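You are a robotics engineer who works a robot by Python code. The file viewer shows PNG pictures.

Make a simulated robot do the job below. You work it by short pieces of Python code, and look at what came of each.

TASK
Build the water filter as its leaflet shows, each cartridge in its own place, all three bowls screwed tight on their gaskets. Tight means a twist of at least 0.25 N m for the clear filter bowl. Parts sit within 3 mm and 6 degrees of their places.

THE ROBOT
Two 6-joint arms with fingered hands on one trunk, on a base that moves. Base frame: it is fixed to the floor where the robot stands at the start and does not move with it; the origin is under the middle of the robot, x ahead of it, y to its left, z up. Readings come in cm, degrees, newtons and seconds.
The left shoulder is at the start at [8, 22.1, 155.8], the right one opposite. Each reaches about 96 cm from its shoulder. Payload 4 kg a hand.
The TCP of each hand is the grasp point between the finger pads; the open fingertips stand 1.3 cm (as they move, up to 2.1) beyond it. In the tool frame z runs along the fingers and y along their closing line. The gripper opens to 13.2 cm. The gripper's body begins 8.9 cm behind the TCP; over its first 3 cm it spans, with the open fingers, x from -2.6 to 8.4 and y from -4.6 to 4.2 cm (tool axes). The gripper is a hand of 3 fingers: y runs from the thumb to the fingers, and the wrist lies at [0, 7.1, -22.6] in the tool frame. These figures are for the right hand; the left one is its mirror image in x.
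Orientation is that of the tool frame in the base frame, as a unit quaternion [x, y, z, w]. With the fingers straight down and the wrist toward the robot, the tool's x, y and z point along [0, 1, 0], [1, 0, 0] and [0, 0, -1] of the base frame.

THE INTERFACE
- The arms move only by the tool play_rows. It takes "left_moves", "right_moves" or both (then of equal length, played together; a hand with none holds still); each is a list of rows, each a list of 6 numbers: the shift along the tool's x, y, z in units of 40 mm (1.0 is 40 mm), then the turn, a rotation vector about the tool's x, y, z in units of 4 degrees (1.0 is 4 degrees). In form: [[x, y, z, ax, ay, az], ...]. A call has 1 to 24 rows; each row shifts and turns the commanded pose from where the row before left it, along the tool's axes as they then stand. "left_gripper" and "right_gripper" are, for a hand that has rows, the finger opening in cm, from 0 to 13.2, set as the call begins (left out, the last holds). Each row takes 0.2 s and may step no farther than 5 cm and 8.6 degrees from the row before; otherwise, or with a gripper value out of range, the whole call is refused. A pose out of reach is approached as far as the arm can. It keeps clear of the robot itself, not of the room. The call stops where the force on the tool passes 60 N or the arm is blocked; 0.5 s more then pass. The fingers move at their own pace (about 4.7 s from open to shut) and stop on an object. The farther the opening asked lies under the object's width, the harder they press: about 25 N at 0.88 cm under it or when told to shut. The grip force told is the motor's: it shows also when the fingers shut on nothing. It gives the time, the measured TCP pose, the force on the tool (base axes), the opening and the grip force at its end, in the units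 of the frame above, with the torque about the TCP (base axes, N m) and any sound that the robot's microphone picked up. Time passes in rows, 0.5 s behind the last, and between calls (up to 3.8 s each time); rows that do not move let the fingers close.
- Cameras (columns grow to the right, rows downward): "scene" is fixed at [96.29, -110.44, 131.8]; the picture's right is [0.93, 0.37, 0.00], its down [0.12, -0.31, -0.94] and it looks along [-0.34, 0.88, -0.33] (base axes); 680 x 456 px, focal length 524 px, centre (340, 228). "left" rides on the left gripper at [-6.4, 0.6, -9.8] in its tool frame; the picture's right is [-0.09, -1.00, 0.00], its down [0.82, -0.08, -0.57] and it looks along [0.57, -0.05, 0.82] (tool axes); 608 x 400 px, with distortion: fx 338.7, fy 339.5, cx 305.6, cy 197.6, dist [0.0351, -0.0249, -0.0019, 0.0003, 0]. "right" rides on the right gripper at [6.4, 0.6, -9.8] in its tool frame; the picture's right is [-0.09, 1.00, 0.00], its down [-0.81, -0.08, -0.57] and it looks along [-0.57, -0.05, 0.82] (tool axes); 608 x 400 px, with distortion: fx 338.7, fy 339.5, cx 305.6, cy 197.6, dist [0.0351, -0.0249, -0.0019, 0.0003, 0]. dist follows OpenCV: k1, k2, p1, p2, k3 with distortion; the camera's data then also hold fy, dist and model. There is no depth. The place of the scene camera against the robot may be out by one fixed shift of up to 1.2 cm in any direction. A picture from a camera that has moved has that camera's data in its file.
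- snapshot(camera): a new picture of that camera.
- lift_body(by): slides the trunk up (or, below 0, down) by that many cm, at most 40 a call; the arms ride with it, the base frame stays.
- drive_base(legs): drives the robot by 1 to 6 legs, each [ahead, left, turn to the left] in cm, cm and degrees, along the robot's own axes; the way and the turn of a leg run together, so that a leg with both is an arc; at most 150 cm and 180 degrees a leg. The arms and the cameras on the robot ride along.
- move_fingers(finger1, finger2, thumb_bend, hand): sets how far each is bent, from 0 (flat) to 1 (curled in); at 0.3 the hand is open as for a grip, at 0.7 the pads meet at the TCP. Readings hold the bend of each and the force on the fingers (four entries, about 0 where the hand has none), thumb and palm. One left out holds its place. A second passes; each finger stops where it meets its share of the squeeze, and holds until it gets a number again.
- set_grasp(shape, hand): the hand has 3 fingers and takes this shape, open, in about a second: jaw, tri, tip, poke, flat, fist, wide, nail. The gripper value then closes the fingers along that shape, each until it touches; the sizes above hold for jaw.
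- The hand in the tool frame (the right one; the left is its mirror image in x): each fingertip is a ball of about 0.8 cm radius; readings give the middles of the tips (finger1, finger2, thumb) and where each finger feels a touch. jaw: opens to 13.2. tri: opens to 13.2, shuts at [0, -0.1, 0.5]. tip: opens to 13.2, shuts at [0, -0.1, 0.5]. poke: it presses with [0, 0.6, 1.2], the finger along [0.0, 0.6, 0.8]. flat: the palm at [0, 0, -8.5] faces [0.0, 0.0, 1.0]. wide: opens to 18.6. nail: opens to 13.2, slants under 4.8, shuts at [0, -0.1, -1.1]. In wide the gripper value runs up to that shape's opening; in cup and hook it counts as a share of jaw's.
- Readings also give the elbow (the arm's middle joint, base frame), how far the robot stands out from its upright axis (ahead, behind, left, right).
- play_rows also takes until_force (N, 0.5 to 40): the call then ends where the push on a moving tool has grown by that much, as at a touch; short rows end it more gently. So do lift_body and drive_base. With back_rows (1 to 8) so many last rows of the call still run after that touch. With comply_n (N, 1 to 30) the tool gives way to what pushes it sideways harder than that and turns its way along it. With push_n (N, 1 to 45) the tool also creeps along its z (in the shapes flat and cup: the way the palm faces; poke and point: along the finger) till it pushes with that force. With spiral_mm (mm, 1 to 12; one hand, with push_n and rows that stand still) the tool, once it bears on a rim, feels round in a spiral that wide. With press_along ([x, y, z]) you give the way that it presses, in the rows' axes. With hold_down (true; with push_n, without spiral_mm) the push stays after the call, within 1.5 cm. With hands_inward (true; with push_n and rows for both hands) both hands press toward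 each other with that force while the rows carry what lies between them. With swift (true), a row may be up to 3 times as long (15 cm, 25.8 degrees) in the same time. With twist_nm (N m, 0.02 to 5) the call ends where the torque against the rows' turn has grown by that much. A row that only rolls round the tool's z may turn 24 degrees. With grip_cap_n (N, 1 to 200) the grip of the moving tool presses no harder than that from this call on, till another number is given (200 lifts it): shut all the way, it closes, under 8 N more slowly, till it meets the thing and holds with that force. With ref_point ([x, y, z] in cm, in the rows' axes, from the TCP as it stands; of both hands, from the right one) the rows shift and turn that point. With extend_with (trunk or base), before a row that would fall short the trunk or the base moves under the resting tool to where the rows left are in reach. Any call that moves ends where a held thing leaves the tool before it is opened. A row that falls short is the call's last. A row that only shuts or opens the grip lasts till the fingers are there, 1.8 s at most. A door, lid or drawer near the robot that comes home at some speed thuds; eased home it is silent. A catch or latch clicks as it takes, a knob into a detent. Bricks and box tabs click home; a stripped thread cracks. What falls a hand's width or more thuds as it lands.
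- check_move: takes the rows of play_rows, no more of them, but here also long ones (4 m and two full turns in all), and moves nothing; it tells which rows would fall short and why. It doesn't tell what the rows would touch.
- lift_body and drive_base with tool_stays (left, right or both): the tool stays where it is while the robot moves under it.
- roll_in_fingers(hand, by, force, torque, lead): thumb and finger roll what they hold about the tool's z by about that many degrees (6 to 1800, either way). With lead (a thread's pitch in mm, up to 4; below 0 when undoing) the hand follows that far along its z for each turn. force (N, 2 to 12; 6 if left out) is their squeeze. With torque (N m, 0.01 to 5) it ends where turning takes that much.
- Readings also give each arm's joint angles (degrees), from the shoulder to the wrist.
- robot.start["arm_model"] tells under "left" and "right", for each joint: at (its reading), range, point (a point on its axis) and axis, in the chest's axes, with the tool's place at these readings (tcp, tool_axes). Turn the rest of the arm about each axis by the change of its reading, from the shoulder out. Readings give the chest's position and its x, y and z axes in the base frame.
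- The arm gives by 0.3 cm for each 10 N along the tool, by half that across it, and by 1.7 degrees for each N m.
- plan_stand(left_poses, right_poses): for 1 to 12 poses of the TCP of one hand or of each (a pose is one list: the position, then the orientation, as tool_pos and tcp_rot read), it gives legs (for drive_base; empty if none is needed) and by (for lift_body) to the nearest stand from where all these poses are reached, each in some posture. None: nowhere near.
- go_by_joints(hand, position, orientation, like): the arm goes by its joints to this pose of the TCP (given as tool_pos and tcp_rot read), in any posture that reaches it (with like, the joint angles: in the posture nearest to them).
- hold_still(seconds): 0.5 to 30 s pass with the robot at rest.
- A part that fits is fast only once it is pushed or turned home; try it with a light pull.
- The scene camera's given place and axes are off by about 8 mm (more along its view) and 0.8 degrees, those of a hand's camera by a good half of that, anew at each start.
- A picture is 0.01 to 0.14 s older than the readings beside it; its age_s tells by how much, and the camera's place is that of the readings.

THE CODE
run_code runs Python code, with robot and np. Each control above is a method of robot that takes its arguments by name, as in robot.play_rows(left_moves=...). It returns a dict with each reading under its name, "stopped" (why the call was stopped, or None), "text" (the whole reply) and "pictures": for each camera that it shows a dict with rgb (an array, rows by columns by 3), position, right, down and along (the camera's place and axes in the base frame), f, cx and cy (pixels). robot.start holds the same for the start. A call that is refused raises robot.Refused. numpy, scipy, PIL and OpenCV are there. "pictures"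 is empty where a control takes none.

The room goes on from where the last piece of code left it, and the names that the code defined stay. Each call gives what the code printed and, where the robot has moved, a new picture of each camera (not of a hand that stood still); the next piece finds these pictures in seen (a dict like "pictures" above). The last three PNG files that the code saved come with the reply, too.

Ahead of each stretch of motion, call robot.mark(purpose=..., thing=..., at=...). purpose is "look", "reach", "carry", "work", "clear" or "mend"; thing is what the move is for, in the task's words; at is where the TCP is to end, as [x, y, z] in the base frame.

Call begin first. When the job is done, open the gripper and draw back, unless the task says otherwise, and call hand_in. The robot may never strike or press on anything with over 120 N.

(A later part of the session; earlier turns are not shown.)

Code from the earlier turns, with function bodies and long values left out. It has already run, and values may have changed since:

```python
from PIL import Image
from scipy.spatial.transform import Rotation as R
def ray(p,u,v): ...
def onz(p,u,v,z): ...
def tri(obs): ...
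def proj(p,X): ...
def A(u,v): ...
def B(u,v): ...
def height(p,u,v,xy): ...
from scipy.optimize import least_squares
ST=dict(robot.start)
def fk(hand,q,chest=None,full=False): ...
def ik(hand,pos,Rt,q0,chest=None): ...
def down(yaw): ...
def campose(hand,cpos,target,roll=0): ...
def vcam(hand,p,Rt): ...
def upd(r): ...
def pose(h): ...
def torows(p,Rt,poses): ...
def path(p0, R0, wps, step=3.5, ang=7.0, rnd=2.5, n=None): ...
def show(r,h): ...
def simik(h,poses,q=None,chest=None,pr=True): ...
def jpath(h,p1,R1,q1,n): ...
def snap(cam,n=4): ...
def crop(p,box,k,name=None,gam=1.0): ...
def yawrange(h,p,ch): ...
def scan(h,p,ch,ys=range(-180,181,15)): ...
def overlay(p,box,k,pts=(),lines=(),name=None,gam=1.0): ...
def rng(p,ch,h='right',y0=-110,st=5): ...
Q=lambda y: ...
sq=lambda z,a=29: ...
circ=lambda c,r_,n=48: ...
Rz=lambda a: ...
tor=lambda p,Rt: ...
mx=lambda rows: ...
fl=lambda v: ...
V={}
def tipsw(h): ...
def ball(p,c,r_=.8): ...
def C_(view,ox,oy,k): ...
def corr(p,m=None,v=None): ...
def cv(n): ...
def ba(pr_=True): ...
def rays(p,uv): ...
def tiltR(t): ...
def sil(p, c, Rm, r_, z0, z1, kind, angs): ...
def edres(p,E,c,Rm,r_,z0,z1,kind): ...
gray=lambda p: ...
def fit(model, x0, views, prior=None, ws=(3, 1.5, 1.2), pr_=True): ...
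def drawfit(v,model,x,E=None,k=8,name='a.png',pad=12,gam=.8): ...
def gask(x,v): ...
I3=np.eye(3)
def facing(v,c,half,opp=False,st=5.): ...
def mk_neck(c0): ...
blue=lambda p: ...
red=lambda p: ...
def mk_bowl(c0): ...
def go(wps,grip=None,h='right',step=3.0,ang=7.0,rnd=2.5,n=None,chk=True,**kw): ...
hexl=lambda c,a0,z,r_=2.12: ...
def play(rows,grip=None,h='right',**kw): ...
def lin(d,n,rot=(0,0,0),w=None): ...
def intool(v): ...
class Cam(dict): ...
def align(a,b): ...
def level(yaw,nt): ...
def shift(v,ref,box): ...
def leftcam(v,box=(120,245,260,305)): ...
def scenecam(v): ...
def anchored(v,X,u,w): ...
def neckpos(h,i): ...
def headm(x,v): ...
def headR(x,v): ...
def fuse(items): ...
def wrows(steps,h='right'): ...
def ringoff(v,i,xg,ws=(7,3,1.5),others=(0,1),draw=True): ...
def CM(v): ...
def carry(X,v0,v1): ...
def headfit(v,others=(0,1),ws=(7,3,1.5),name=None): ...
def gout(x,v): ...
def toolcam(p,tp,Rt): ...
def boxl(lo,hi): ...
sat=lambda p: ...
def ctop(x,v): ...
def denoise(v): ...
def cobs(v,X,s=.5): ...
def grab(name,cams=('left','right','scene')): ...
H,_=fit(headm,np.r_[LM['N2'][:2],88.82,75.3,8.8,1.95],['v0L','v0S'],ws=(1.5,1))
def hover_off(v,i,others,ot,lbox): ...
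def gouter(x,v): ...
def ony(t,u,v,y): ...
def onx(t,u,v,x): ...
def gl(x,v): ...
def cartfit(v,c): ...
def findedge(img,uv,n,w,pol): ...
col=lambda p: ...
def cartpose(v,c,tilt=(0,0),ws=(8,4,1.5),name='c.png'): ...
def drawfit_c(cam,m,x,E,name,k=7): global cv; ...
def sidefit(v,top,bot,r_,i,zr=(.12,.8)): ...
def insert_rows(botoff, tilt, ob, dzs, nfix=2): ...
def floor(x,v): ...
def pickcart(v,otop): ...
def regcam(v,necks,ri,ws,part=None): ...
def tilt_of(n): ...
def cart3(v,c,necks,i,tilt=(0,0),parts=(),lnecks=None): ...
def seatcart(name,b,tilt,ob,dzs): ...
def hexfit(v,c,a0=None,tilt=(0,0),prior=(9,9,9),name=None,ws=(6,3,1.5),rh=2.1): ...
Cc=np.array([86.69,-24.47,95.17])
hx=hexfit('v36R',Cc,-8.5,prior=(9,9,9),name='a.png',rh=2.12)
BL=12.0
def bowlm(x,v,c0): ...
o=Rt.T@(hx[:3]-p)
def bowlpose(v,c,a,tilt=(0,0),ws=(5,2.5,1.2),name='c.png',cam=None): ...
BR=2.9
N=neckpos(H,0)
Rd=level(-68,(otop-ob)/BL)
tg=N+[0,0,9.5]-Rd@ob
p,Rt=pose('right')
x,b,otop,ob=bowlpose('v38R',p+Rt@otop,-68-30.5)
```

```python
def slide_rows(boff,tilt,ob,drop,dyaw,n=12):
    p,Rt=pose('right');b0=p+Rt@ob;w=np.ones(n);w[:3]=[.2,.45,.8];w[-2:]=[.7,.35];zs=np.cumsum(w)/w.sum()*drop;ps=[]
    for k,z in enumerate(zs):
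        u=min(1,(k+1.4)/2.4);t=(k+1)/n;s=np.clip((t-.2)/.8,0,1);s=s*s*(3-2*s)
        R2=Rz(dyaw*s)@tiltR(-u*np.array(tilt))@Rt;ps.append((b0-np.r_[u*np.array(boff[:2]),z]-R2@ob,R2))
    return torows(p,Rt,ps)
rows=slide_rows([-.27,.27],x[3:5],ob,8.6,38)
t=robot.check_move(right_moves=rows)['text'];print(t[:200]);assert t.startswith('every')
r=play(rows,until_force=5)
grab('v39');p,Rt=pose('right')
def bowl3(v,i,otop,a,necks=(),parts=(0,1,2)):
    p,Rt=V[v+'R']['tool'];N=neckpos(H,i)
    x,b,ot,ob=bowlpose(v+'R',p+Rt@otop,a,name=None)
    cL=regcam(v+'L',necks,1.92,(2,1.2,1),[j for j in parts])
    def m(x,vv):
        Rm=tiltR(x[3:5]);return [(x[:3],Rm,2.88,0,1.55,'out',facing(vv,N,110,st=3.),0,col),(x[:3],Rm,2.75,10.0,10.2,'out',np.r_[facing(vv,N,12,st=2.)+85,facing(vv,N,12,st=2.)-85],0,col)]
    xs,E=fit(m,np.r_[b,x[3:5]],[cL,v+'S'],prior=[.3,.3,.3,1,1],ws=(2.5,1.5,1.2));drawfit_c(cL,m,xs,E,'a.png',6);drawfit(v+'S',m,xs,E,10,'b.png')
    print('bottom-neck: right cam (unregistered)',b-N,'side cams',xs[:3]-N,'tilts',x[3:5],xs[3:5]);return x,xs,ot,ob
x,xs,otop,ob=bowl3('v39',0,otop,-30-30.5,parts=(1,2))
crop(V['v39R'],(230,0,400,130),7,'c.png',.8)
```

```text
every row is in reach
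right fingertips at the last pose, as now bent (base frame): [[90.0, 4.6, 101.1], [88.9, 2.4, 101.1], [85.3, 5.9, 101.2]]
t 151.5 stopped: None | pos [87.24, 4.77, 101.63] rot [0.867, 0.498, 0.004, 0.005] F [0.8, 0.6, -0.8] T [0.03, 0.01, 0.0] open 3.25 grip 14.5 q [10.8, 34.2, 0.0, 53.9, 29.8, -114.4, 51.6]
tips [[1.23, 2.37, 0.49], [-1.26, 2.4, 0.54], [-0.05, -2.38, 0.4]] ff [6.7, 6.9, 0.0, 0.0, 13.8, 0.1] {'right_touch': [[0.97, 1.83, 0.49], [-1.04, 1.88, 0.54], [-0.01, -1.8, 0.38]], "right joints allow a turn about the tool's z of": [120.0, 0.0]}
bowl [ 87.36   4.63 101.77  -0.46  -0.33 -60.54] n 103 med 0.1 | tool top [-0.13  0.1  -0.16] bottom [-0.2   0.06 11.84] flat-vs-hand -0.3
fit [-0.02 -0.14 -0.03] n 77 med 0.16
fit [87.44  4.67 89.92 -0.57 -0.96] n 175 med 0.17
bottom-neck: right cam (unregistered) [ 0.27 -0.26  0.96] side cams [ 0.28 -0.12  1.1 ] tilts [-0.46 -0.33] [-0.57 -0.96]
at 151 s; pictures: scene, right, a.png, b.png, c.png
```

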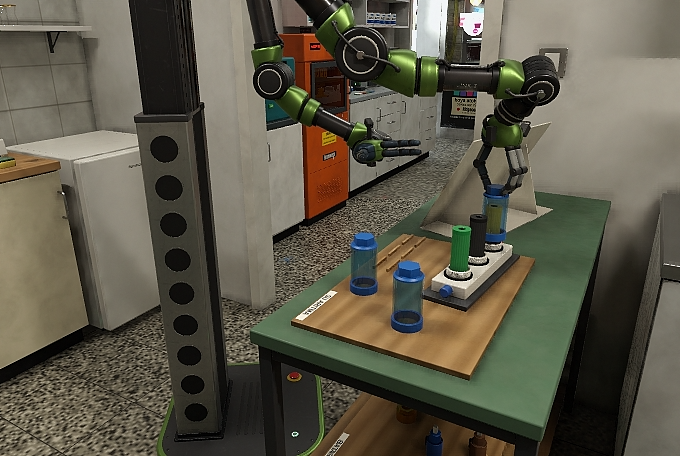

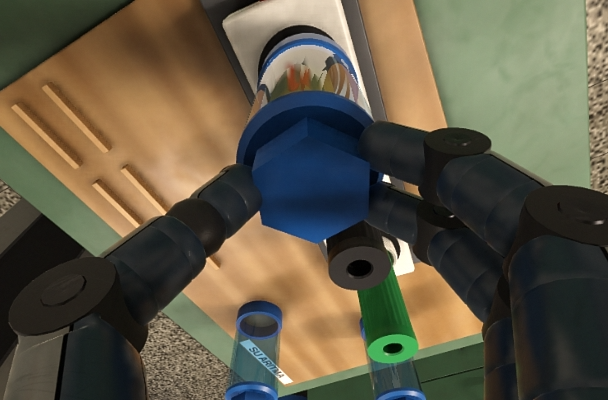

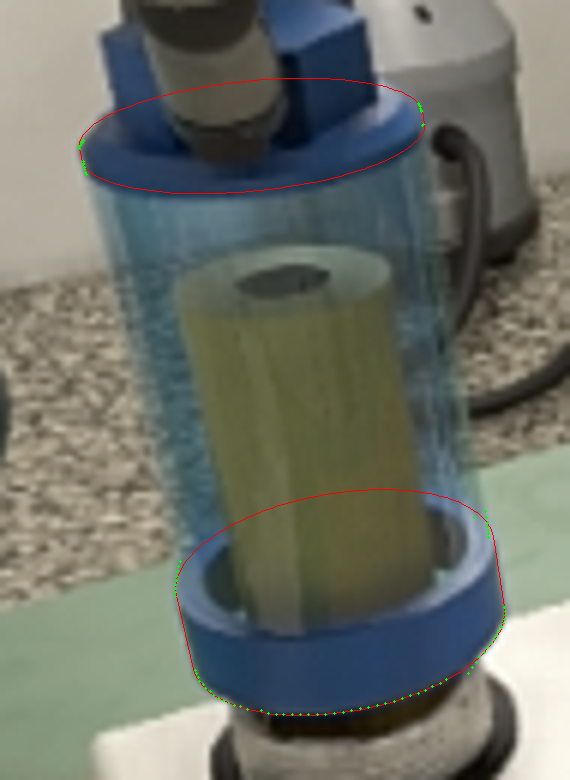

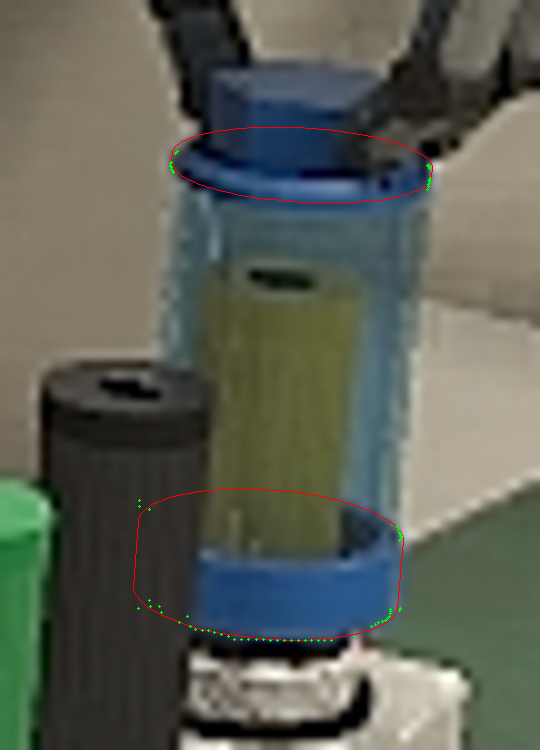

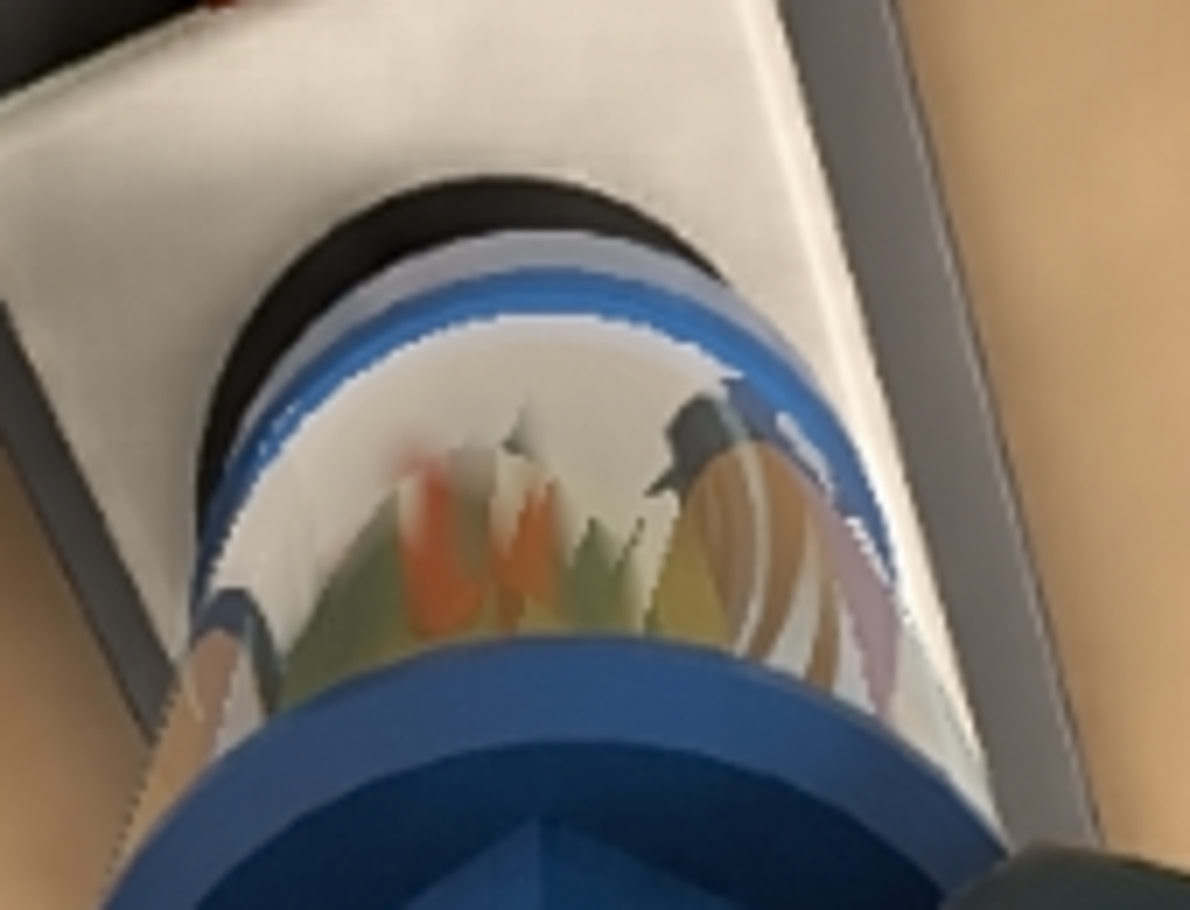

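```python
REFL=regcam('v23L',(0,1,2),1.92,(2,1.2,1))
def leftreg(v,i):
    u,w=proj(REFL,neckpos(H,i)+[-3.4,.9,-3])[0];box=(int(u-32),int(w-9),int(u+32),int(w+26))
    s,cc=shift(v,'v23L',box);d=Cam(REFL);d['rgb']=V[v]['rgb'];d['cx']+=s[0];d['cy']+=s[1];print('left shift',s,round(cc,2));return d
def gk(i,half=70):
    return lambda x,v:[(np.r_[x[:2],0]+neckpos(H,i)-[0,0,1.4],I3,2.955,-.19,.19,'out',facing(v,neckpos(H,i),half,st=3.),1,gray)]
c14=regcam('v14R',(0,1,2),1.96,(6,3,1.5))
GO=[fit(gk(i),[0,0],[c14,REFL],ws=(3,1.5))[0] for i in(0,1)]+[fit(gk(2),[0,0],[regcam('v21R',(1,2),1.96,(6,3,1.5)),REFL,'v39S'],ws=(3,1.5))[0]]
def bowl3(v,i,otop,a,draw=True):
    p,Rt=V[v+'R']['tool'];N=neckpos(H,i)
    x,b,ot,ob=bowlpose(v+'R',p+Rt@otop,a,name=None)
    g,_=fit(gk(i,45),GO[i],[v+'R'],prior=[.3,.3],ws=(4,2,1.2),pr_=False);bR=b-N-np.r_[g-GO[i],0]
    cL=leftreg(v+'L',i)
    def m(x,vv):
        Rm=tiltR(x[3:5]);return [(x[:3],Rm,2.88,0,1.55,'out',facing(vv,N,110,st=3.),0,col),(x[:3],Rm,2.75,10.0,10.2,'out',np.r_[facing(vv,N,12,st=2.)+85,facing(vv,N,12,st=2.)-85],0,col)]
    xs,E=fit(m,np.r_[b,x[3:5]],[cL,v+'S'],prior=[.3,.3,.3,1,1],ws=(2.5,1.5,1.2),pr_=False)
    if draw: drawfit_c(cL,m,xs,E,'a.png',6)
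    print('bottom-neck: right cam',bR,'side cams',xs[:3]-N,'tilts',x[3:5],xs[3:5]);return x,bR,xs,ot,ob
x,bR,xs,otop,ob=bowl3('v39',0,otop,x[5],False)
```

```text
fit [-0.01  0.03 -0.03] n 273 med 0.14
fit [ 0.12 -0.1   0.05] n 232 med 0.32
fit [0.15 0.  ] n 77 med 0.24
fit [-0.07  0.02] n 94 med 0.69
fit [ 0.13 -0.15  0.03] n 132 med 0.3
fit [ 0.11 -0.06] n 103 med 0.32
bowl [ 87.36   4.63 101.77  -0.46  -0.33 -60.54] n 103 med 0.1 | tool top [-0.13  0.1  -0.16] bottom [-0.2   0.06 11.84] flat-vs-hand -0.3
left shift [-0.12  0.04] 0.91
bottom-neck: right cam [ 0.42 -0.15  0.95] side cams [ 0.21 -0.15  1.1 ] tilts [-0.46 -0.33] [-0.4  -0.61]
at 151 s; pictures: none, as the robot has not moved
```

```python
def insert_rows(botoff,tilt,ob,dzs,nfix=2,dyaw=0):
    p,Rt=pose('right');b0=p+Rt@ob;ps=[];z=0
    for k,dz in enumerate(dzs):
        u=min(1,(k+1.4)/(nfix+.4));z+=dz
        R2=Rz(u*dyaw)@tiltR(-u*np.array(tilt))@Rt;ps.append((b0-np.r_[u*np.array(botoff[:2]),z]-R2@ob,R2))
    return torows(p,Rt,ps)
rows=insert_rows([.26,-.16],[-.43,-.45],ob,[.2,.3,.3,.25,.2,.2,.2,.2,.2],dyaw=-2)
t=robot.check_move(right_moves=rows)['text'];print(t[:200]);assert t.startswith('every')
r=play(rows,until_force=4)
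grab('v40');x,bR,xs,otop,ob=bowl3('v40',0,otop,x[5]-2)
```

```text
every row is in reach
right fingertips at the last pose, as now bent (base frame): [[89.8, 4.6, 99.0], [88.6, 2.5, 99.0], [85.1, 6.1, 99.1]]
t 153.8 stopped: stopped in row 9 (right hand): the force on the tool changed by as much as was asked; the commanded pose now lies on the row's line, as far along as the tool got | pos [87.12, 4.79, 100.06] rot [0.873, 0.488, 0.003, 0.0] F [0.5, -0.3, -1.3] T [0.03, -0.01, 0.01] open 3.25 grip 14.9 q [11.0, 34.2, 0.0, 51.1, 30.3, -111.4, 51.4]
tips [[1.23, 2.37, 0.49], [-1.26, 2.4, 0.54], [-0.05, -2.38, 0.4]] ff [7.1, 7.5, 0.0, 0.0, 14.2, 0.0] {'right_touch': [[0.89, 1.88, 0.52], [-1.15, 1.85, 0.55], [0.03, -1.7, 0.45]], "right joints allow a turn about the tool's z of": [120.0, -10.0], 'stopped in row 9 (right hand)': "the force on the tool changed by as much as was asked; the commanded pose now lies on the row's line, as far along as the tool got"}
bowl [ 87.12   4.65 100.23   0.03  -0.36 -62.06] n 87 med 0.16 | tool top [-0.13  0.09 -0.17] bottom [-0.15  0.12 11.83] flat-vs-hand -0.5
left shift [0.35 0.17] 0.88
bottom-neck: right cam [-0.07  0.08 -0.58] side cams [ 0.27 -0.07 -0.72] tilts [ 0.03 -0.36] [-0.04 -1.22]
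at 154 s; pictures: scene, right, a.png
```

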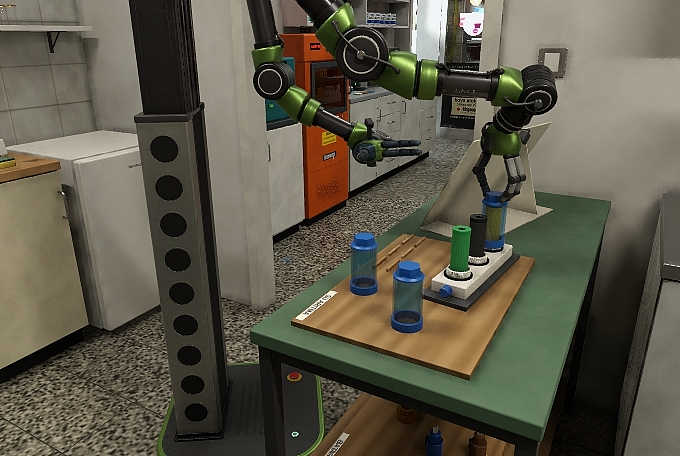

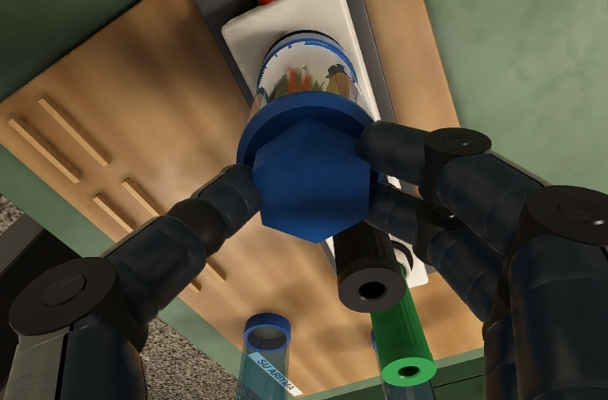

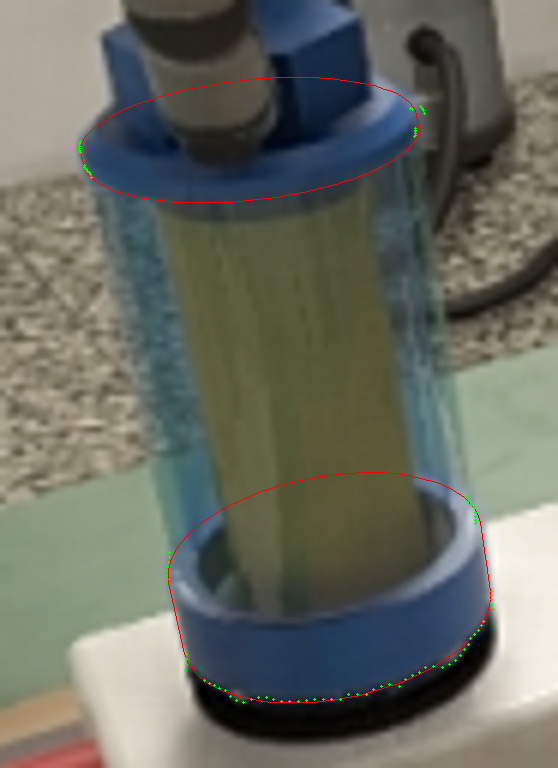

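```python
def yawof(Rt): return np.degrees(np.arctan2(Rt[1,1],Rt[0,1]))
def turn_rows(deg,axis_t,rate=8.3,dz=0,dxy=(0,0),upright=False):
    # clockwise (seen from above) by deg about the vertical through the tool point axis_t
    p,Rt=pose('right');c=p+Rt@np.array(axis_t,float);n=max(2,int(np.ceil(abs(deg)/rate+1)));w=np.ones(n);w[0]=w[-1]=.5;us=np.cumsum(w)/w.sum();ps=[]
    e=R.from_matrix(align(Rt[:,2],np.array([0,0,-1.]))).as_rotvec()*(1 if upright else 0)
    for u in us:
        R2=Rz(-deg*u)@R.from_rotvec(e*u).as_matrix()@Rt;ps.append((c+u*np.array([dxy[0],dxy[1],-dz])-R2@np.array(axis_t,float),R2))
    return torows(p,Rt,ps)
AX=np.array([-.09,.09,0])
rows=turn_rows(116,AX)
t=robot.check_move(right_moves=rows)['text'];print(t[:200]);assert t.startswith('every')
robot.mark(purpose='work',thing='clear filter bowl',at=fl(pose('right')[0]-[0,0,.6]))
r=play(rows,push_n=4,twist_nm=.3);print(yawof(pose('right')[1]),r['text'][-300:])
grab('v41');x,bR,xs,otop,ob=bowl3('v41',0,otop,yawof(pose('right')[1])-30.5)
Image.fromarray(np.hstack([np.array(crop(V[v],(135,150,235,275),6,gam=.7)) for v in('v40L','v41L')])).save('a.png')
```

```text
every row is in reach
right fingertips at the last pose, as now bent (base frame): [[85.9, 2.4, 99.6], [84.6, 4.4, 99.5], [89.3, 6.0, 99.7]]
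t 157.4 stopped: None | pos [87.25, 4.64, 99.91] rot [0.874, -0.485, 0.003, 0.0] F [0.4, -3.0, 2.1] T [-0.07, 0.06, 0.04] open 3.23 grip 15.5 q [7.4, 13.4, 0.0, 82.7, 9.8, -56.8, 164.4]
tips [[1.23, 2.37, 0.49], [-1.26, 2.4, 0.54], [-0.05, -2.38, 0.4]] ff [8.2, 9.0, 0.1, 0.0, 14.0, 0.0] {'right_touch': [[0.99, 1.85, 0.69], [-1.09, 2.01, 0.78], [0.03, -1.88, 0.43]], "right joints allow a turn about the tool's z of": [0.0, -130.0]}
-148.05309463058978 s allow a turn about the tool's z of: [0.0, -130.0]
trunk travel left (down, up): [-83.6, 0.4]
robot x, y, heading: [19.62, 2.03, 26.5]
stands out: [68.4, 29.0, 30.6, 36.5]
chest position: [20.05, 1.98, 158.26]
chest axes: [[0.8962, 0.4436, -0.0017], [-0.4436, 0.8962, 0.0006], [0.0018, 0.0002, 1.0]]
bowl [  87.19    4.67  100.23   -0.39   -0.25 -178.13] n 98 med 0.11 | tool top [-0.1   0.06 -0.2 ] bottom [-0.06  0.09 11.8 ] flat-vs-hand -0.1
left shift [-0.29  0.27] 0.89
bottom-neck: right cam [ 0.25 -0.17 -0.58] side cams [ 0.28 -0.09 -0.78] tilts [-0.39 -0.25] [-0.18 -1.12]
at 157 s; pictures: scene, right, a.png
```

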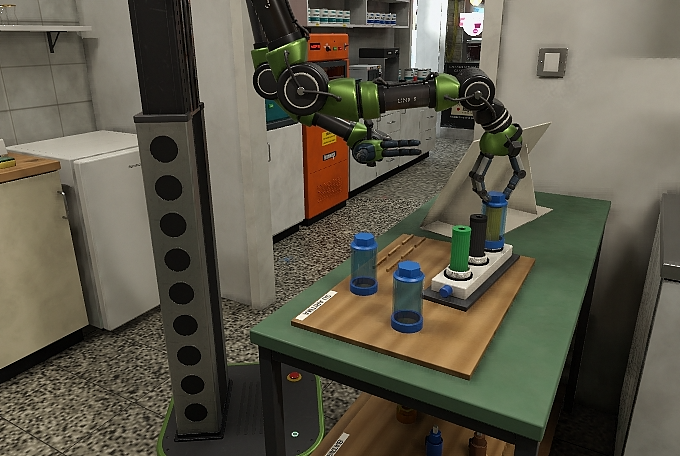

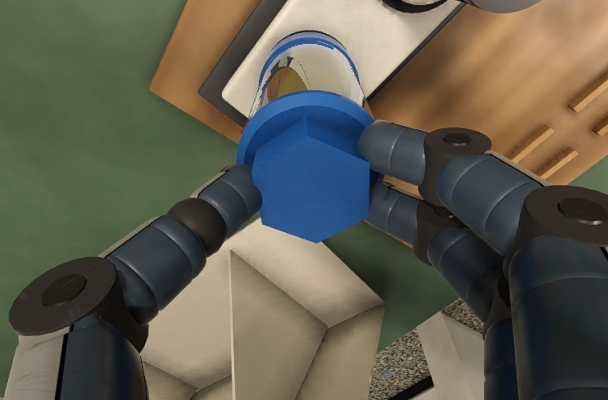

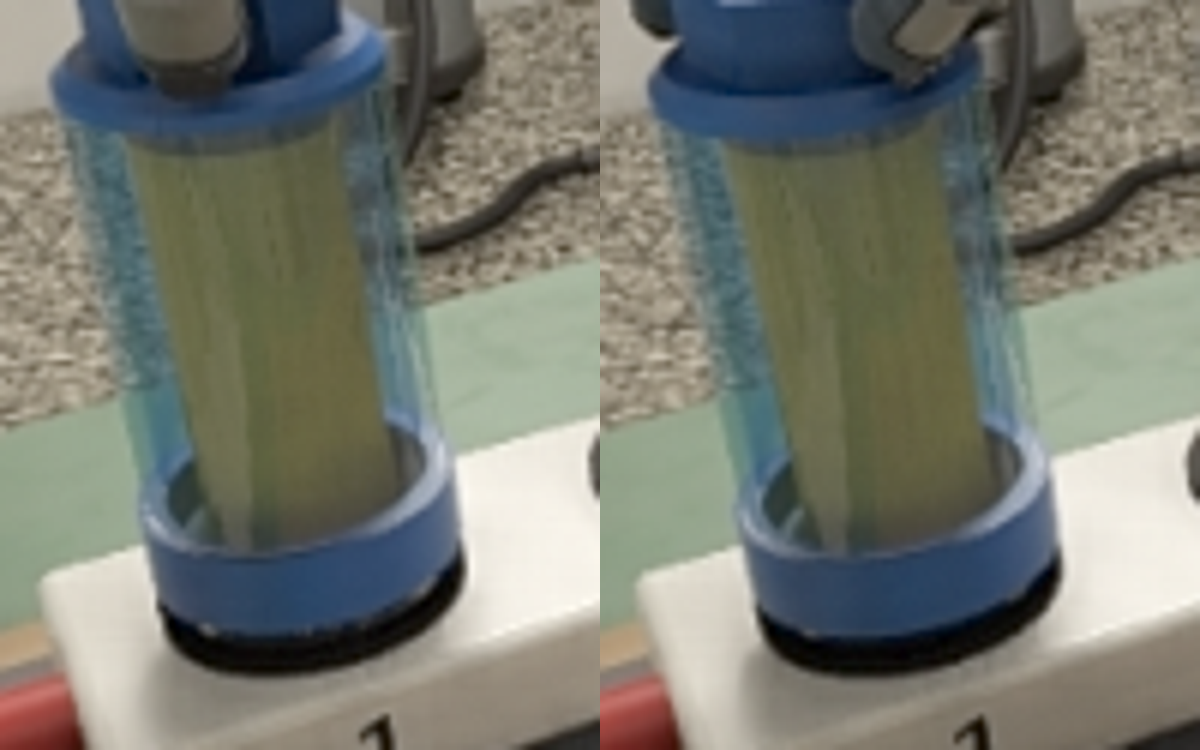

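```python
def collar_z(v,i,pr_=True):
    # height of the bowl's bottom relative to the neck top, from the left camera, axis held on the neck
    cL=leftreg(v+'L',i);N=neckpos(H,i);s=np.cross(N-cL['position'],[0,0,1]);s/=np.linalg.norm(s)
    m=lambda x,vv:[(N+s*x[1]+[0,0,x[0]],I3,2.88,1.55,1.55,'out',facing(vv,N,65,st=2.),0,col)]
    best=None
    for z0 in(-.6,-.9,-1.2):
        x,E=fit(m,[z0,0],[cL],prior=[9,.1],ws=(1.5,1.2),pr_=False);n=len(E[cL][0])
        if best is None or n>best[0]: best=(n,x)
    return best[1]
def sink(v,ref,i):
    N=neckpos(H,i);u,w=proj(REFL,N+[-3.4,.9,-3])[0];s0,_=shift(v+'L',ref+'L',(int(u-32),int(w-7),int(u+32),int(w+26)))
    d=REFL['position']-N;d[2]=0;d/=np.linalg.norm(d);P=N+d*2.7+[0,0,.75];u,w=proj(REFL,P)[0]
    s1,cc=shift(v+'L',ref+'L',(int(u-22),int(w-12),int(u+22),int(w+5)));k=proj(REFL,P-[0,0,1])[0][1]-w
    return round(float((s1[1]-s0[1])/k),3),round(cc,2)
print(sink('v41','v40',0),collar_z('v40',0),collar_z('v41',0))
ch=(np.array([-7.57,21.95,0.]),np.eye(3))
for d in(58.3,58.9):
    print(d,[(r_,*[(round(q[3]),round(q[5],1),round(e,2)) for q,e in[ik('right',np.array([r_,0,-d]),down(0),[0,40,0,30,0,-110,0],ch)]]) for r_ in(53,53.5,54,54.5,55,55.5,56,56.5)])
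p,Rt=pose('right');sh=fk('right',ST['right_joint angles'],full=True)[2][1];print(sh,[np.linalg.norm((neckpos(H,i)-sh)[:2]) for i in range(3)])
rows=turn_rows(-300,AX,rate=14);print(len(rows),robot.check_move(right_moves=rows)['text'][:300])
```

```text
left shift [0.35 0.17] 0.88
left shift [-0.29  0.27] 0.89
(0.074, 0.98) [-0.43  0.03] [-0.5   0.03]
58.3 [(53, (27, np.float64(-115.0), 1.09)), (53.5, (27, np.float64(-115.0), 0.76)), (54, (28, np.float64(-115.0), 0.43)), (54.5, (29, np.float64(-115.0), 0.1)), (55, (25, np.float64(-113.2), 0.0)), (55.5, (15, np.float64(-108.3), 0.0)), (56, (12, np.float64(-106.1), 0.26)), (56.5, (12, np.float64(-105.7), 0.55))]
58.9 [(53, (29, np.float64(-115.0), 0.78)), (53.5, (29, np.float64(-115.0), 0.44)), (54, (30, np.float64(-115.0), 0.11)), (54.5, (27, np.float64(-113.4), 0.0)), (55, (20, np.float64(-110.0), 0.0)), (55.5, (12, np.float64(-105.7), 0.18)), (56, (12, np.float64(-105.3), 0.46)), (56.5, (12, np.float64(-104.8), 0.74))]
[ 36.59 -14.32 158.28] [np.float64(54.06464376224979), np.float64(49.52083697709663), np.float64(46.22169155384503)]
23 right hand would fall short: row 11, 12, 13, 14, 15 (row 11: joint 5 at its end (1 is at the shoulder); short by 0.3 cm and 3.0 degrees; another posture of the arm reaches the last pose; with extend_with the robot looks for a place from which the rows are in reach)
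right fingertips at the last pose,
at 157 s; pictures: scene
```

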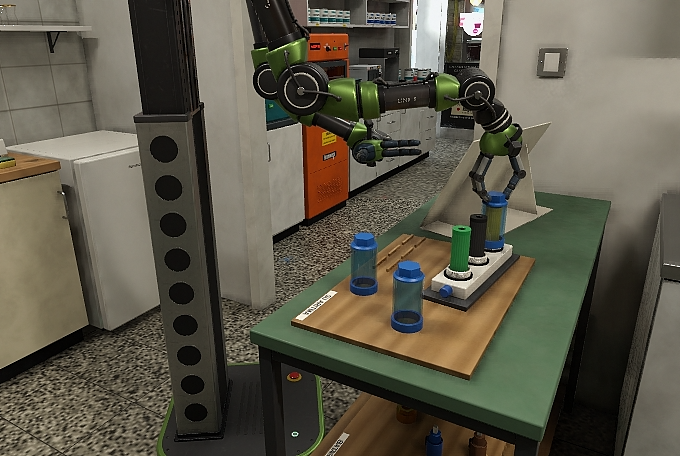

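```python
def rollrows(deg,rate,dz=0):
    n=max(2,int(np.ceil(abs(deg)/rate+1)));w=np.ones(n);w[0]=w[-1]=.5;w/=w.sum()
    return [np.array([0,0,dz*k/4,0,0,deg*k/4]) for k in w]
def hexintool(v,rel=0):
    p,Rt=V[v]['tool'];y=yawof(Rt)
    import io,contextlib
    with contextlib.redirect_stdout(io.StringIO()): x=hexfit(v,p+Rt@[-.08,.05,-.15],y-30+rel,ws=(7,3,1.2),rh=2.12)
    return Rt.T@(x[:3]-p),(x[3]+30-y+30)%60-30
def brief(r,tag): print(tag,'t',r['t'],'yaw',round(yawof(pose('right')[1]),1),'pos',r['right_tool_pos'],'F',r['right_ft_force'],'T',r['right_torque'],'open',r['right_opening'],'grip',r['right_grip_force'],r['stopped'],{k:v for k,v in r.items() if 'sound' in k or 'heard' in k})
def quiet(rows,grip=None,**kw):
    if grip is not None: kw['right_gripper']=grip
    return upd(robot.play_rows(right_moves=[fl(x) for x in rows],**kw))
def windback(deg,o):
    p,Rt=pose('right');R2=Rz(6)@align(Rt[:,2],np.array([0,0,-1.]))@Rt
    d=np.clip(o-[-.07,.03,-.14],-.25,.25)
    rows=[np.zeros(6)]+torows(p,Rt,[(p+Rt@d,R2)])+rollrows(-(deg-6),16)
    t=robot.check_move(right_moves=[fl(x) for x in rows])['text'];assert t.startswith('every'),t
    r=quiet(rows,4.8);brief(r,'back');return r
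def stroke(deg,rate=10,dz=.08):
    rows=[np.zeros(6)]+rollrows(deg,rate)
    rows[1][2]=dz/8;rows[-1][2]=dz/8
    t=robot.check_move(right_moves=[fl(x) for x in rows])['text'];assert t.startswith('every'),t
    r=quiet(rows,0,grip_cap_n=10,twist_nm=.15);brief(r,'turn');return r
o,rel=hexintool('v41R');print(o,rel)
r=windback(120,o);grab('w1');o,rel=hexintool('w1R');print(o,rel)
r=stroke(118);grab('w2');o,rel=hexintool('w2R');print(o,rel,sink('w2','v40',0))
```

```text
[-0.11  0.06 -0.17] -0.059720681482446025
back t 161.3 yaw -28.0 pos [87.16, 4.64, 99.93] F [-0.7, -0.8, 0.1] T [0.0, -0.01, 0.0] open 4.78 grip 0.1 None {}
[-0.05 -0.03 -0.33] -0.19129127180085348
turn t 166.1 yaw -146.0 pos [87.25, 4.67, 99.73] F [-3.1, 2.0, 1.5] T [-0.09, 0.19, 0.0] open 3.33 grip 10.1 None {}
[-0.04 -0.03 -0.28] 0.48528213308799195 (0.136, 0.97)
at 166 s; pictures: scene
```

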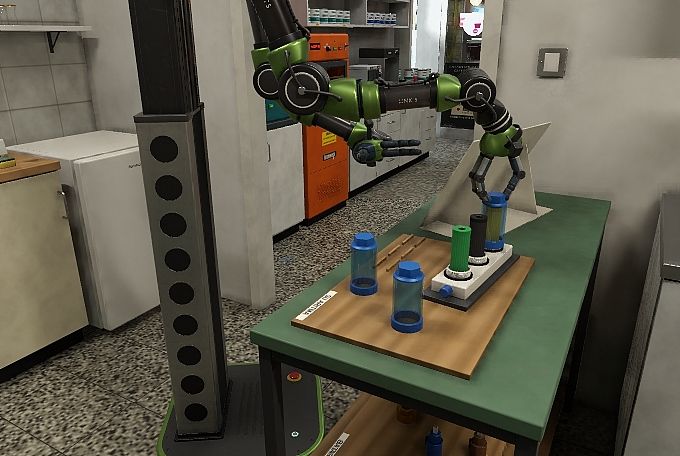

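```python
def windback(deg,o):
    p,Rt=pose('right');R2=Rz(6)@align(Rt[:,2],np.array([0,0,-1.]))@Rt
    d=np.clip(o-[-.05,0,-.16]+(Rt.T@np.array(ST['right_ft_force']))*[.015,.015,.03],-.25,.25)
    rows=[np.zeros(6)]+torows(p,Rt,[(p+Rt@d,R2)])+rollrows(-(deg-6),16)
    t=robot.check_move(right_moves=[fl(x) for x in rows])['text'];assert t.startswith('every'),t
    r=quiet(rows,4.8);brief(r,'back');return r
def stroke(deg,rate=10):
    rows=[np.zeros(6)]+rollrows(deg,rate);dz=.2*deg/360
    rows[1][2]=dz/8;rows[-1][2]=dz/8
    t=robot.check_move(right_moves=[fl(x) for x in rows])['text'];assert t.startswith('every'),t
    r=quiet(rows,0,grip_cap_n=10,twist_nm=.15);brief(r,'turn');return r
WN=[2]
def look(i,ref):
    WN[0]+=1;v='w%d'%WN[0];grab(v,('left','right'));o,rel=hexintool(v+'R')
    try: s=sink(v,ref,i)
    except Exception as e: s=None
    print('  ',v,'hex',o,round(rel,1),'sunk',s);return o,rel,s
def run(i,ref,o,n,ytop,yend):
    for k in range(n):
        y=yawof(pose('right')[1]);r=windback(min(120,ytop-y),o)
        if r['stopped']: break
        r=stroke(yawof(pose('right')[1])-yend);o,rel,s=look(i,ref)
        if r['stopped'] or abs(rel)>4 or np.linalg.norm(r['right_ft_force'])>12: break
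    return o
o=run(0,'v40',o,4,-28,-148)
v='w%d'%WN[0]
Image.fromarray(np.hstack([np.array(crop(V[u],(135,190,235,275),7,gam=.6)) for u in('v40L',v+'L')])).save('a.png')
```

```text
back t 169.5 yaw -28.0 pos [87.23, 4.95, 99.93] F [0.9, 0.2, 0.9] T [0.01, 0.0, 0.0] open 4.74 grip 0.0 None {}
turn t 173.9 yaw -148.3 pos [87.3, 4.62, 99.87] F [0.1, -2.6, -0.5] T [-0.09, 0.06, 0.06] open 3.35 grip 10.8 None {}
   w3 hex [-0.13  0.02 -0.18] 3.0 sunk (0.201, 0.96)
back t 177.5 yaw -28.0 pos [87.18, 4.88, 99.9] F [0.8, -0.5, 0.5] T [-0.05, -0.01, -0.02] open 4.77 grip 0.0 None {}
turn t 181.9 yaw -147.9 pos [87.25, 4.69, 99.81] F [0.5, -2.6, 0.9] T [-0.06, 0.05, 0.0] open 3.23 grip 9.5 None {}
   w4 hex [-0.06  0.   -0.12] 3.7 sunk (0.266, 0.95)
back t 185.5 yaw -28.0 pos [87.26, 4.8, 99.9] F [0.0, -0.2, 0.0] T [-0.02, -0.02, -0.02] open 4.75 grip 0.0 None {}
turn t 189.9 yaw -148.3 pos [87.09, 4.8, 99.7] F [-4.0, -1.4, 0.6] T [-0.11, 0.14, 0.02] open 3.26 grip 10.1 None {}
   w5 hex [ 0.05 -0.02 -0.16] 4.4 sunk (0.328, 0.94)
at 190 s; pictures: scene, a.png
```

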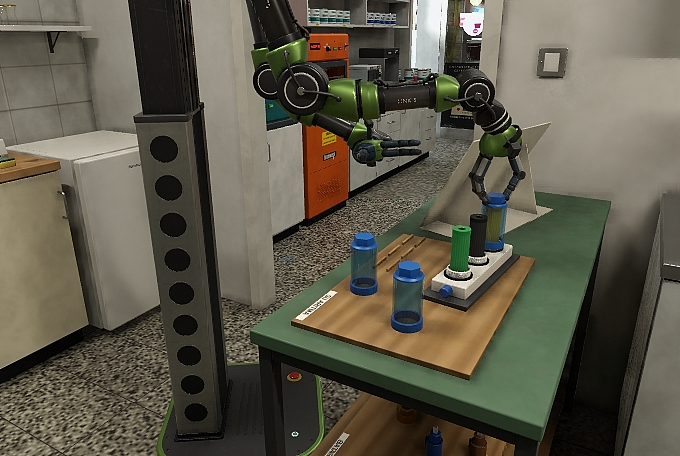

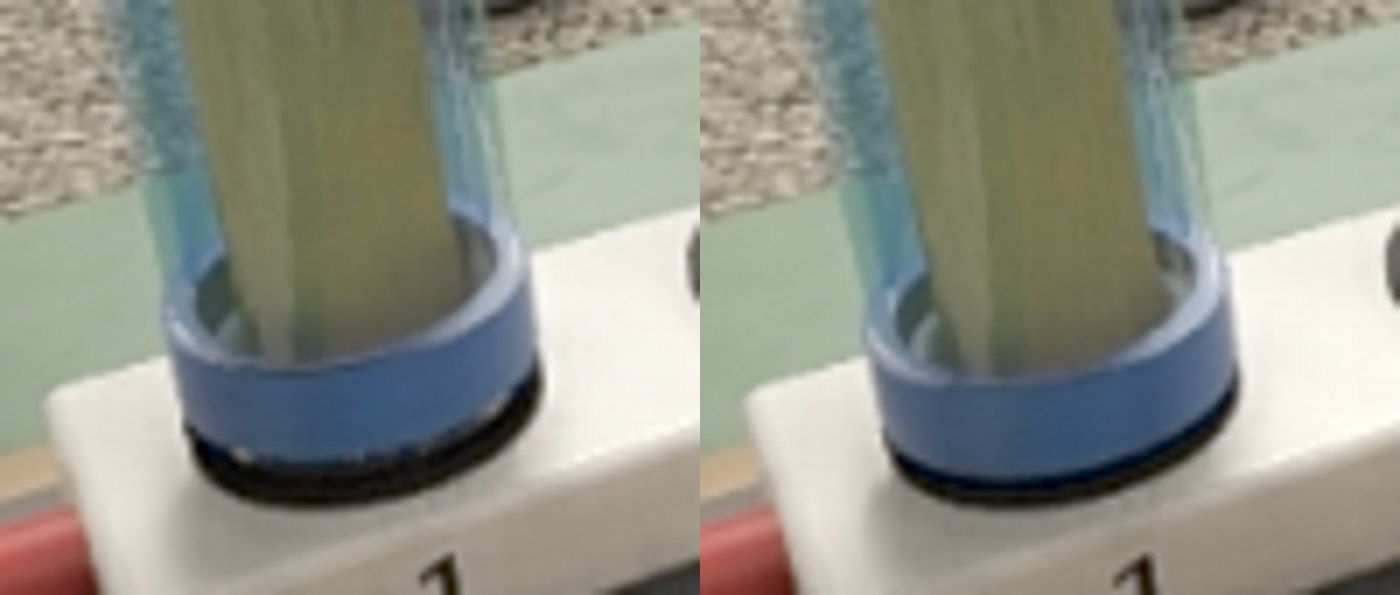

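```python
def canroll(deg): return robot.check_move(right_moves=[fl(x) for x in rollrows(deg,16)])['text'].startswith('every')
def run(i,ref,o,rel,n,yend,rate=10):
    for k in range(n):
        back=120+rel
        while not canroll(-(back+1.5)): back-=2
        r=windback(back,o)
        if r['stopped']: break
        r=stroke(yawof(pose('right')[1])-yend,rate);rel0=rel+120-back;o,rel,s=look(i,ref)
        if r['stopped'] or abs(rel-rel0)>4 or np.linalg.norm(r['right_ft_force'])>12: break
    return o,rel
o,rel=run(0,'v40',o,4.4,5,-148,8)
v='w%d'%WN[0]
Image.fromarray(np.hstack([np.array(crop(V[u],(135,190,235,275),7,gam=.6)) for u in('v40L',v+'L')])).save('a.png')
```

```text
back t 193.5 yaw -23.7 pos [87.16, 4.64, 99.85] F [-0.2, 0.5, 0.2] T [0.01, -0.01, 0.0] open 4.77 grip 0.0 None {}
turn t 198.4 yaw -148.1 pos [87.18, 4.66, 99.67] F [-1.9, 1.2, -0.4] T [0.01, 0.03, 0.0] open 3.25 grip 9.6 None {}
   w6 hex [-0.06 -0.01 -0.14] 0.5 sunk (0.405, 0.88)
back t 202.0 yaw -27.7 pos [87.11, 4.56, 99.62] F [-0.8, -0.2, 0.0] T [0.02, 0.0, -0.03] open 4.75 grip 0.0 None {}
turn t 207.1 yaw -147.9 pos [87.13, 4.79, 99.47] F [-2.0, 3.5, -0.6] T [0.01, 0.13, 0.06] open 3.2 grip 9.6 None {}
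   w7 hex [ 0.18 -0.07 -0.18] 1.1 sunk None
back t 211.2 yaw -26.8 pos [87.27, 4.64, 99.36] F [0.4, -0.8, 0.4] T [0.01, -0.01, 0.01] open 4.73 grip 0.2 None {}
turn t 216.4 yaw -148.2 pos [87.03, 4.68, 99.46] F [-5.4, 2.1, -0.2] T [-0.04, 0.19, 0.0] open 3.26 grip 10.2 None {}
   w8 hex [ 0.01 -0.09 -0.23] 1.2 sunk (2.225, 0.29)
back t 220.8 yaw -26.8 pos [87.39, 4.64, 99.46] F [-0.2, 0.9, -0.6] T [-0.01, -0.01, -0.01] open 4.77 grip 0.1 None {}
turn t 225.9 yaw -148.2 pos [87.13, 4.71, 99.49] F [-5.4, 1.4, 0.2] T [-0.06, 0.08, 0.02] open 3.26 grip 10.4 None {}
   w9 hex [ 0.07 -0.12 -0.16] 1.0 sunk None
back t 230.4 yaw -26.8 pos [87.35, 4.7, 99.54] F [0.1, 0.3, -1.0] T [-0.03, 0.01, 0.01] open 4.81 grip 0.0 None {}
turn t 233.3 yaw -55.2 pos [87.33, 4.56, 99.43] F [-4.0, -2.9, 0.9] T [-0.05, -0.02, -0.18] open 3.33 grip 10.2 stopped in row 7 (right hand): the torque grew by the amount asked; the commanded pose is now the measured one {}
   w10 hex [ 0.09 -0.25 -0.12] 5.4 sunk None
at 233 s; pictures: scene, right, a.png
```

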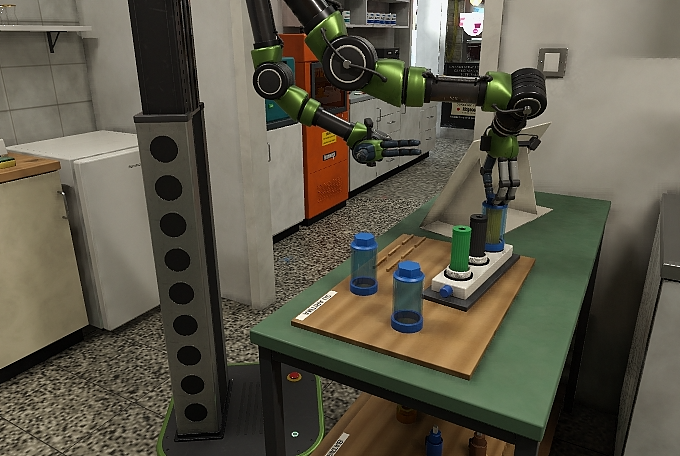

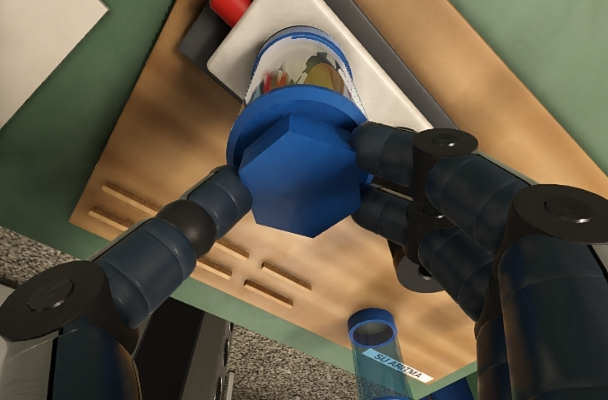

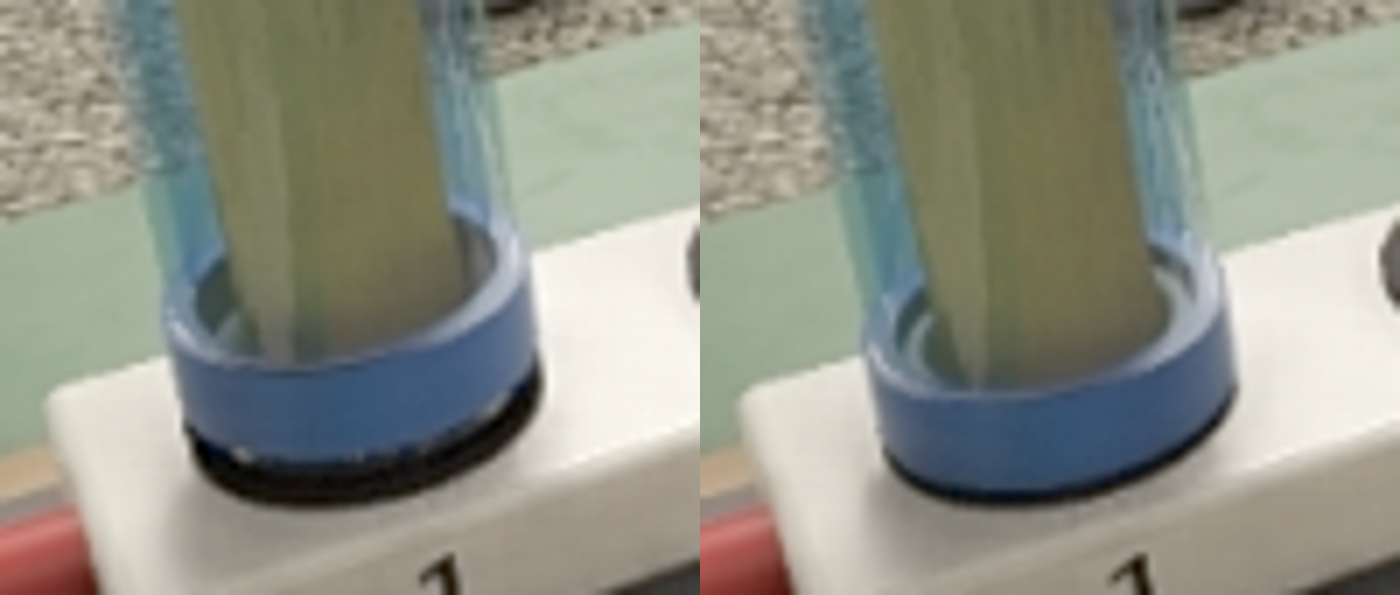

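```python
def relieve(k=.015):
    F=np.array(ST['right_ft_force']);return wrows([[F[0]*k,F[1]*k,0]])[0]
rows=[np.zeros(6),relieve()]+[np.array([0,0,0,0,0,.25])]*6+[np.zeros(6)]*3
r=quiet(rows,0,grip_cap_n=22,twist_nm=.6);brief(r,'tight');print(r['right_finger forces'],r.get('right_touch'),{k:v for k,v in r.items() if 'mean' in k})
o,rel,s=look(0,'v40')
```

```text
tight t 235.7 yaw -60.2 pos [87.17, 4.47, 99.43] F [-1.7, 0.4, 0.4] T [-0.04, -0.02, 0.19] open 3.22 grip 21.8 None {}
[12.1, 8.3, 0.0, 0.0, 21.3, 0.1] [[1.15, 1.55, 0.46], [-0.71, 1.61, 0.38], [0.09, -2.06, 0.3]] {'left_mean force': [-0.16, -0.38, 0.12], 'right_mean force': [-1.37, -0.63, -0.29]}
   w11 hex [ 0.07 -0.03 -0.14] 9.7 sunk None
at 236 s; pictures: scene, right
```

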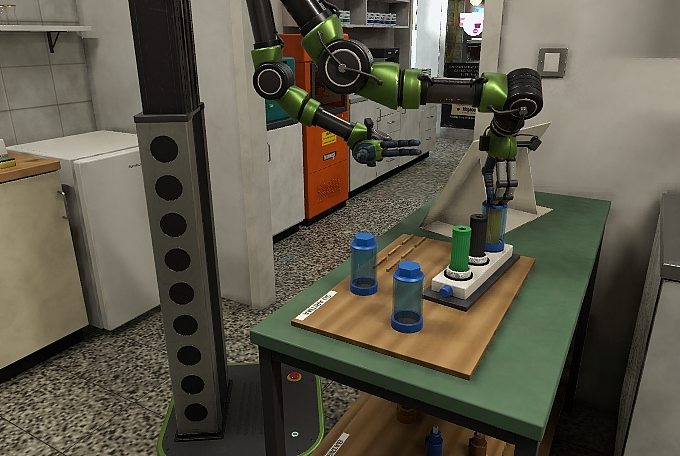

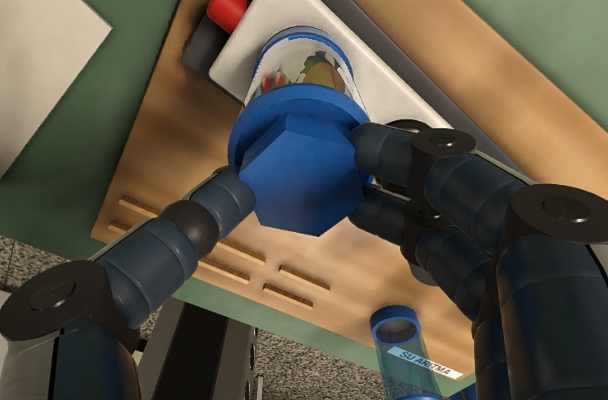

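```python
def tighten(deg,i,tw=.25,cap=22):
    n=max(2,int(round(deg)))
    r=quiet([np.array([0,0,0,0,0,deg/n/4])]*n+[np.zeros(6)]*2,twist_nm=tw,grip_cap_n=cap);brief(r,'tight')
    o,rel,s=look(i,None);print('   bowl angle',round(yawof(pose('right')[1])+rel,1),r['right_finger forces'],[l for l in r['text'].split('\n') if 'sound' in l or 'hear' in l]);return r
r=tighten(5,0,.3)
```

```text
tight t 237.2 yaw -65.0 pos [87.17, 4.48, 99.44] F [-4.5, -0.2, 0.8] T [-0.05, -0.04, 0.32] open 3.22 grip 22.0 None {}
   w12 hex [ 0.11 -0.24 -0.15] 10.5 sunk None
   bowl angle -54.6 [12.0, 8.1, 0.0, 0.0, 22.3, 0.1] []
at 237 s; pictures: scene, right
```

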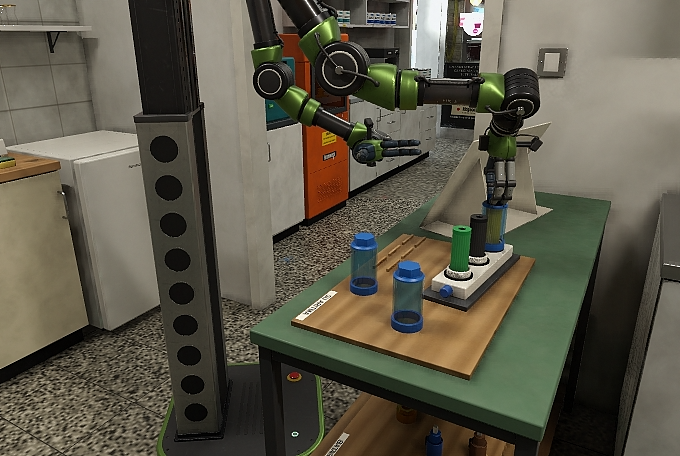

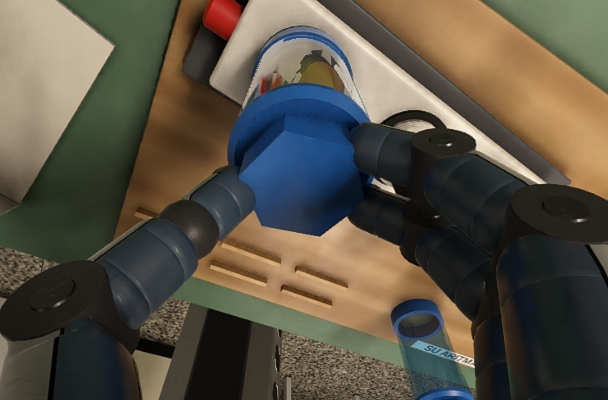

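```python
r=tighten(4,0,.2)
grab('v42');print(shift('v42S','v39S',(420,275,475,310)),shift('v42S','v39S',(470,255,525,295)))
```

```text
tight t 238.5 yaw -69.1 pos [87.07, 4.45, 99.45] F [-4.2, -0.6, 0.0] T [-0.03, -0.04, 0.45] open 3.16 grip 22.5 None {}
   w13 hex [ 0.2  -0.19 -0.12] 12.4 sunk None
   bowl angle -56.8 [12.7, 7.5, 0.0, 0.1, 22.5, 0.0] []
(array([0.21, 0.01], dtype=float32), 0.9952152834102449) (array([0.33, 0.05], dtype=float32), 0.9918221563161901)
at 239 s; pictures: scene, right
```

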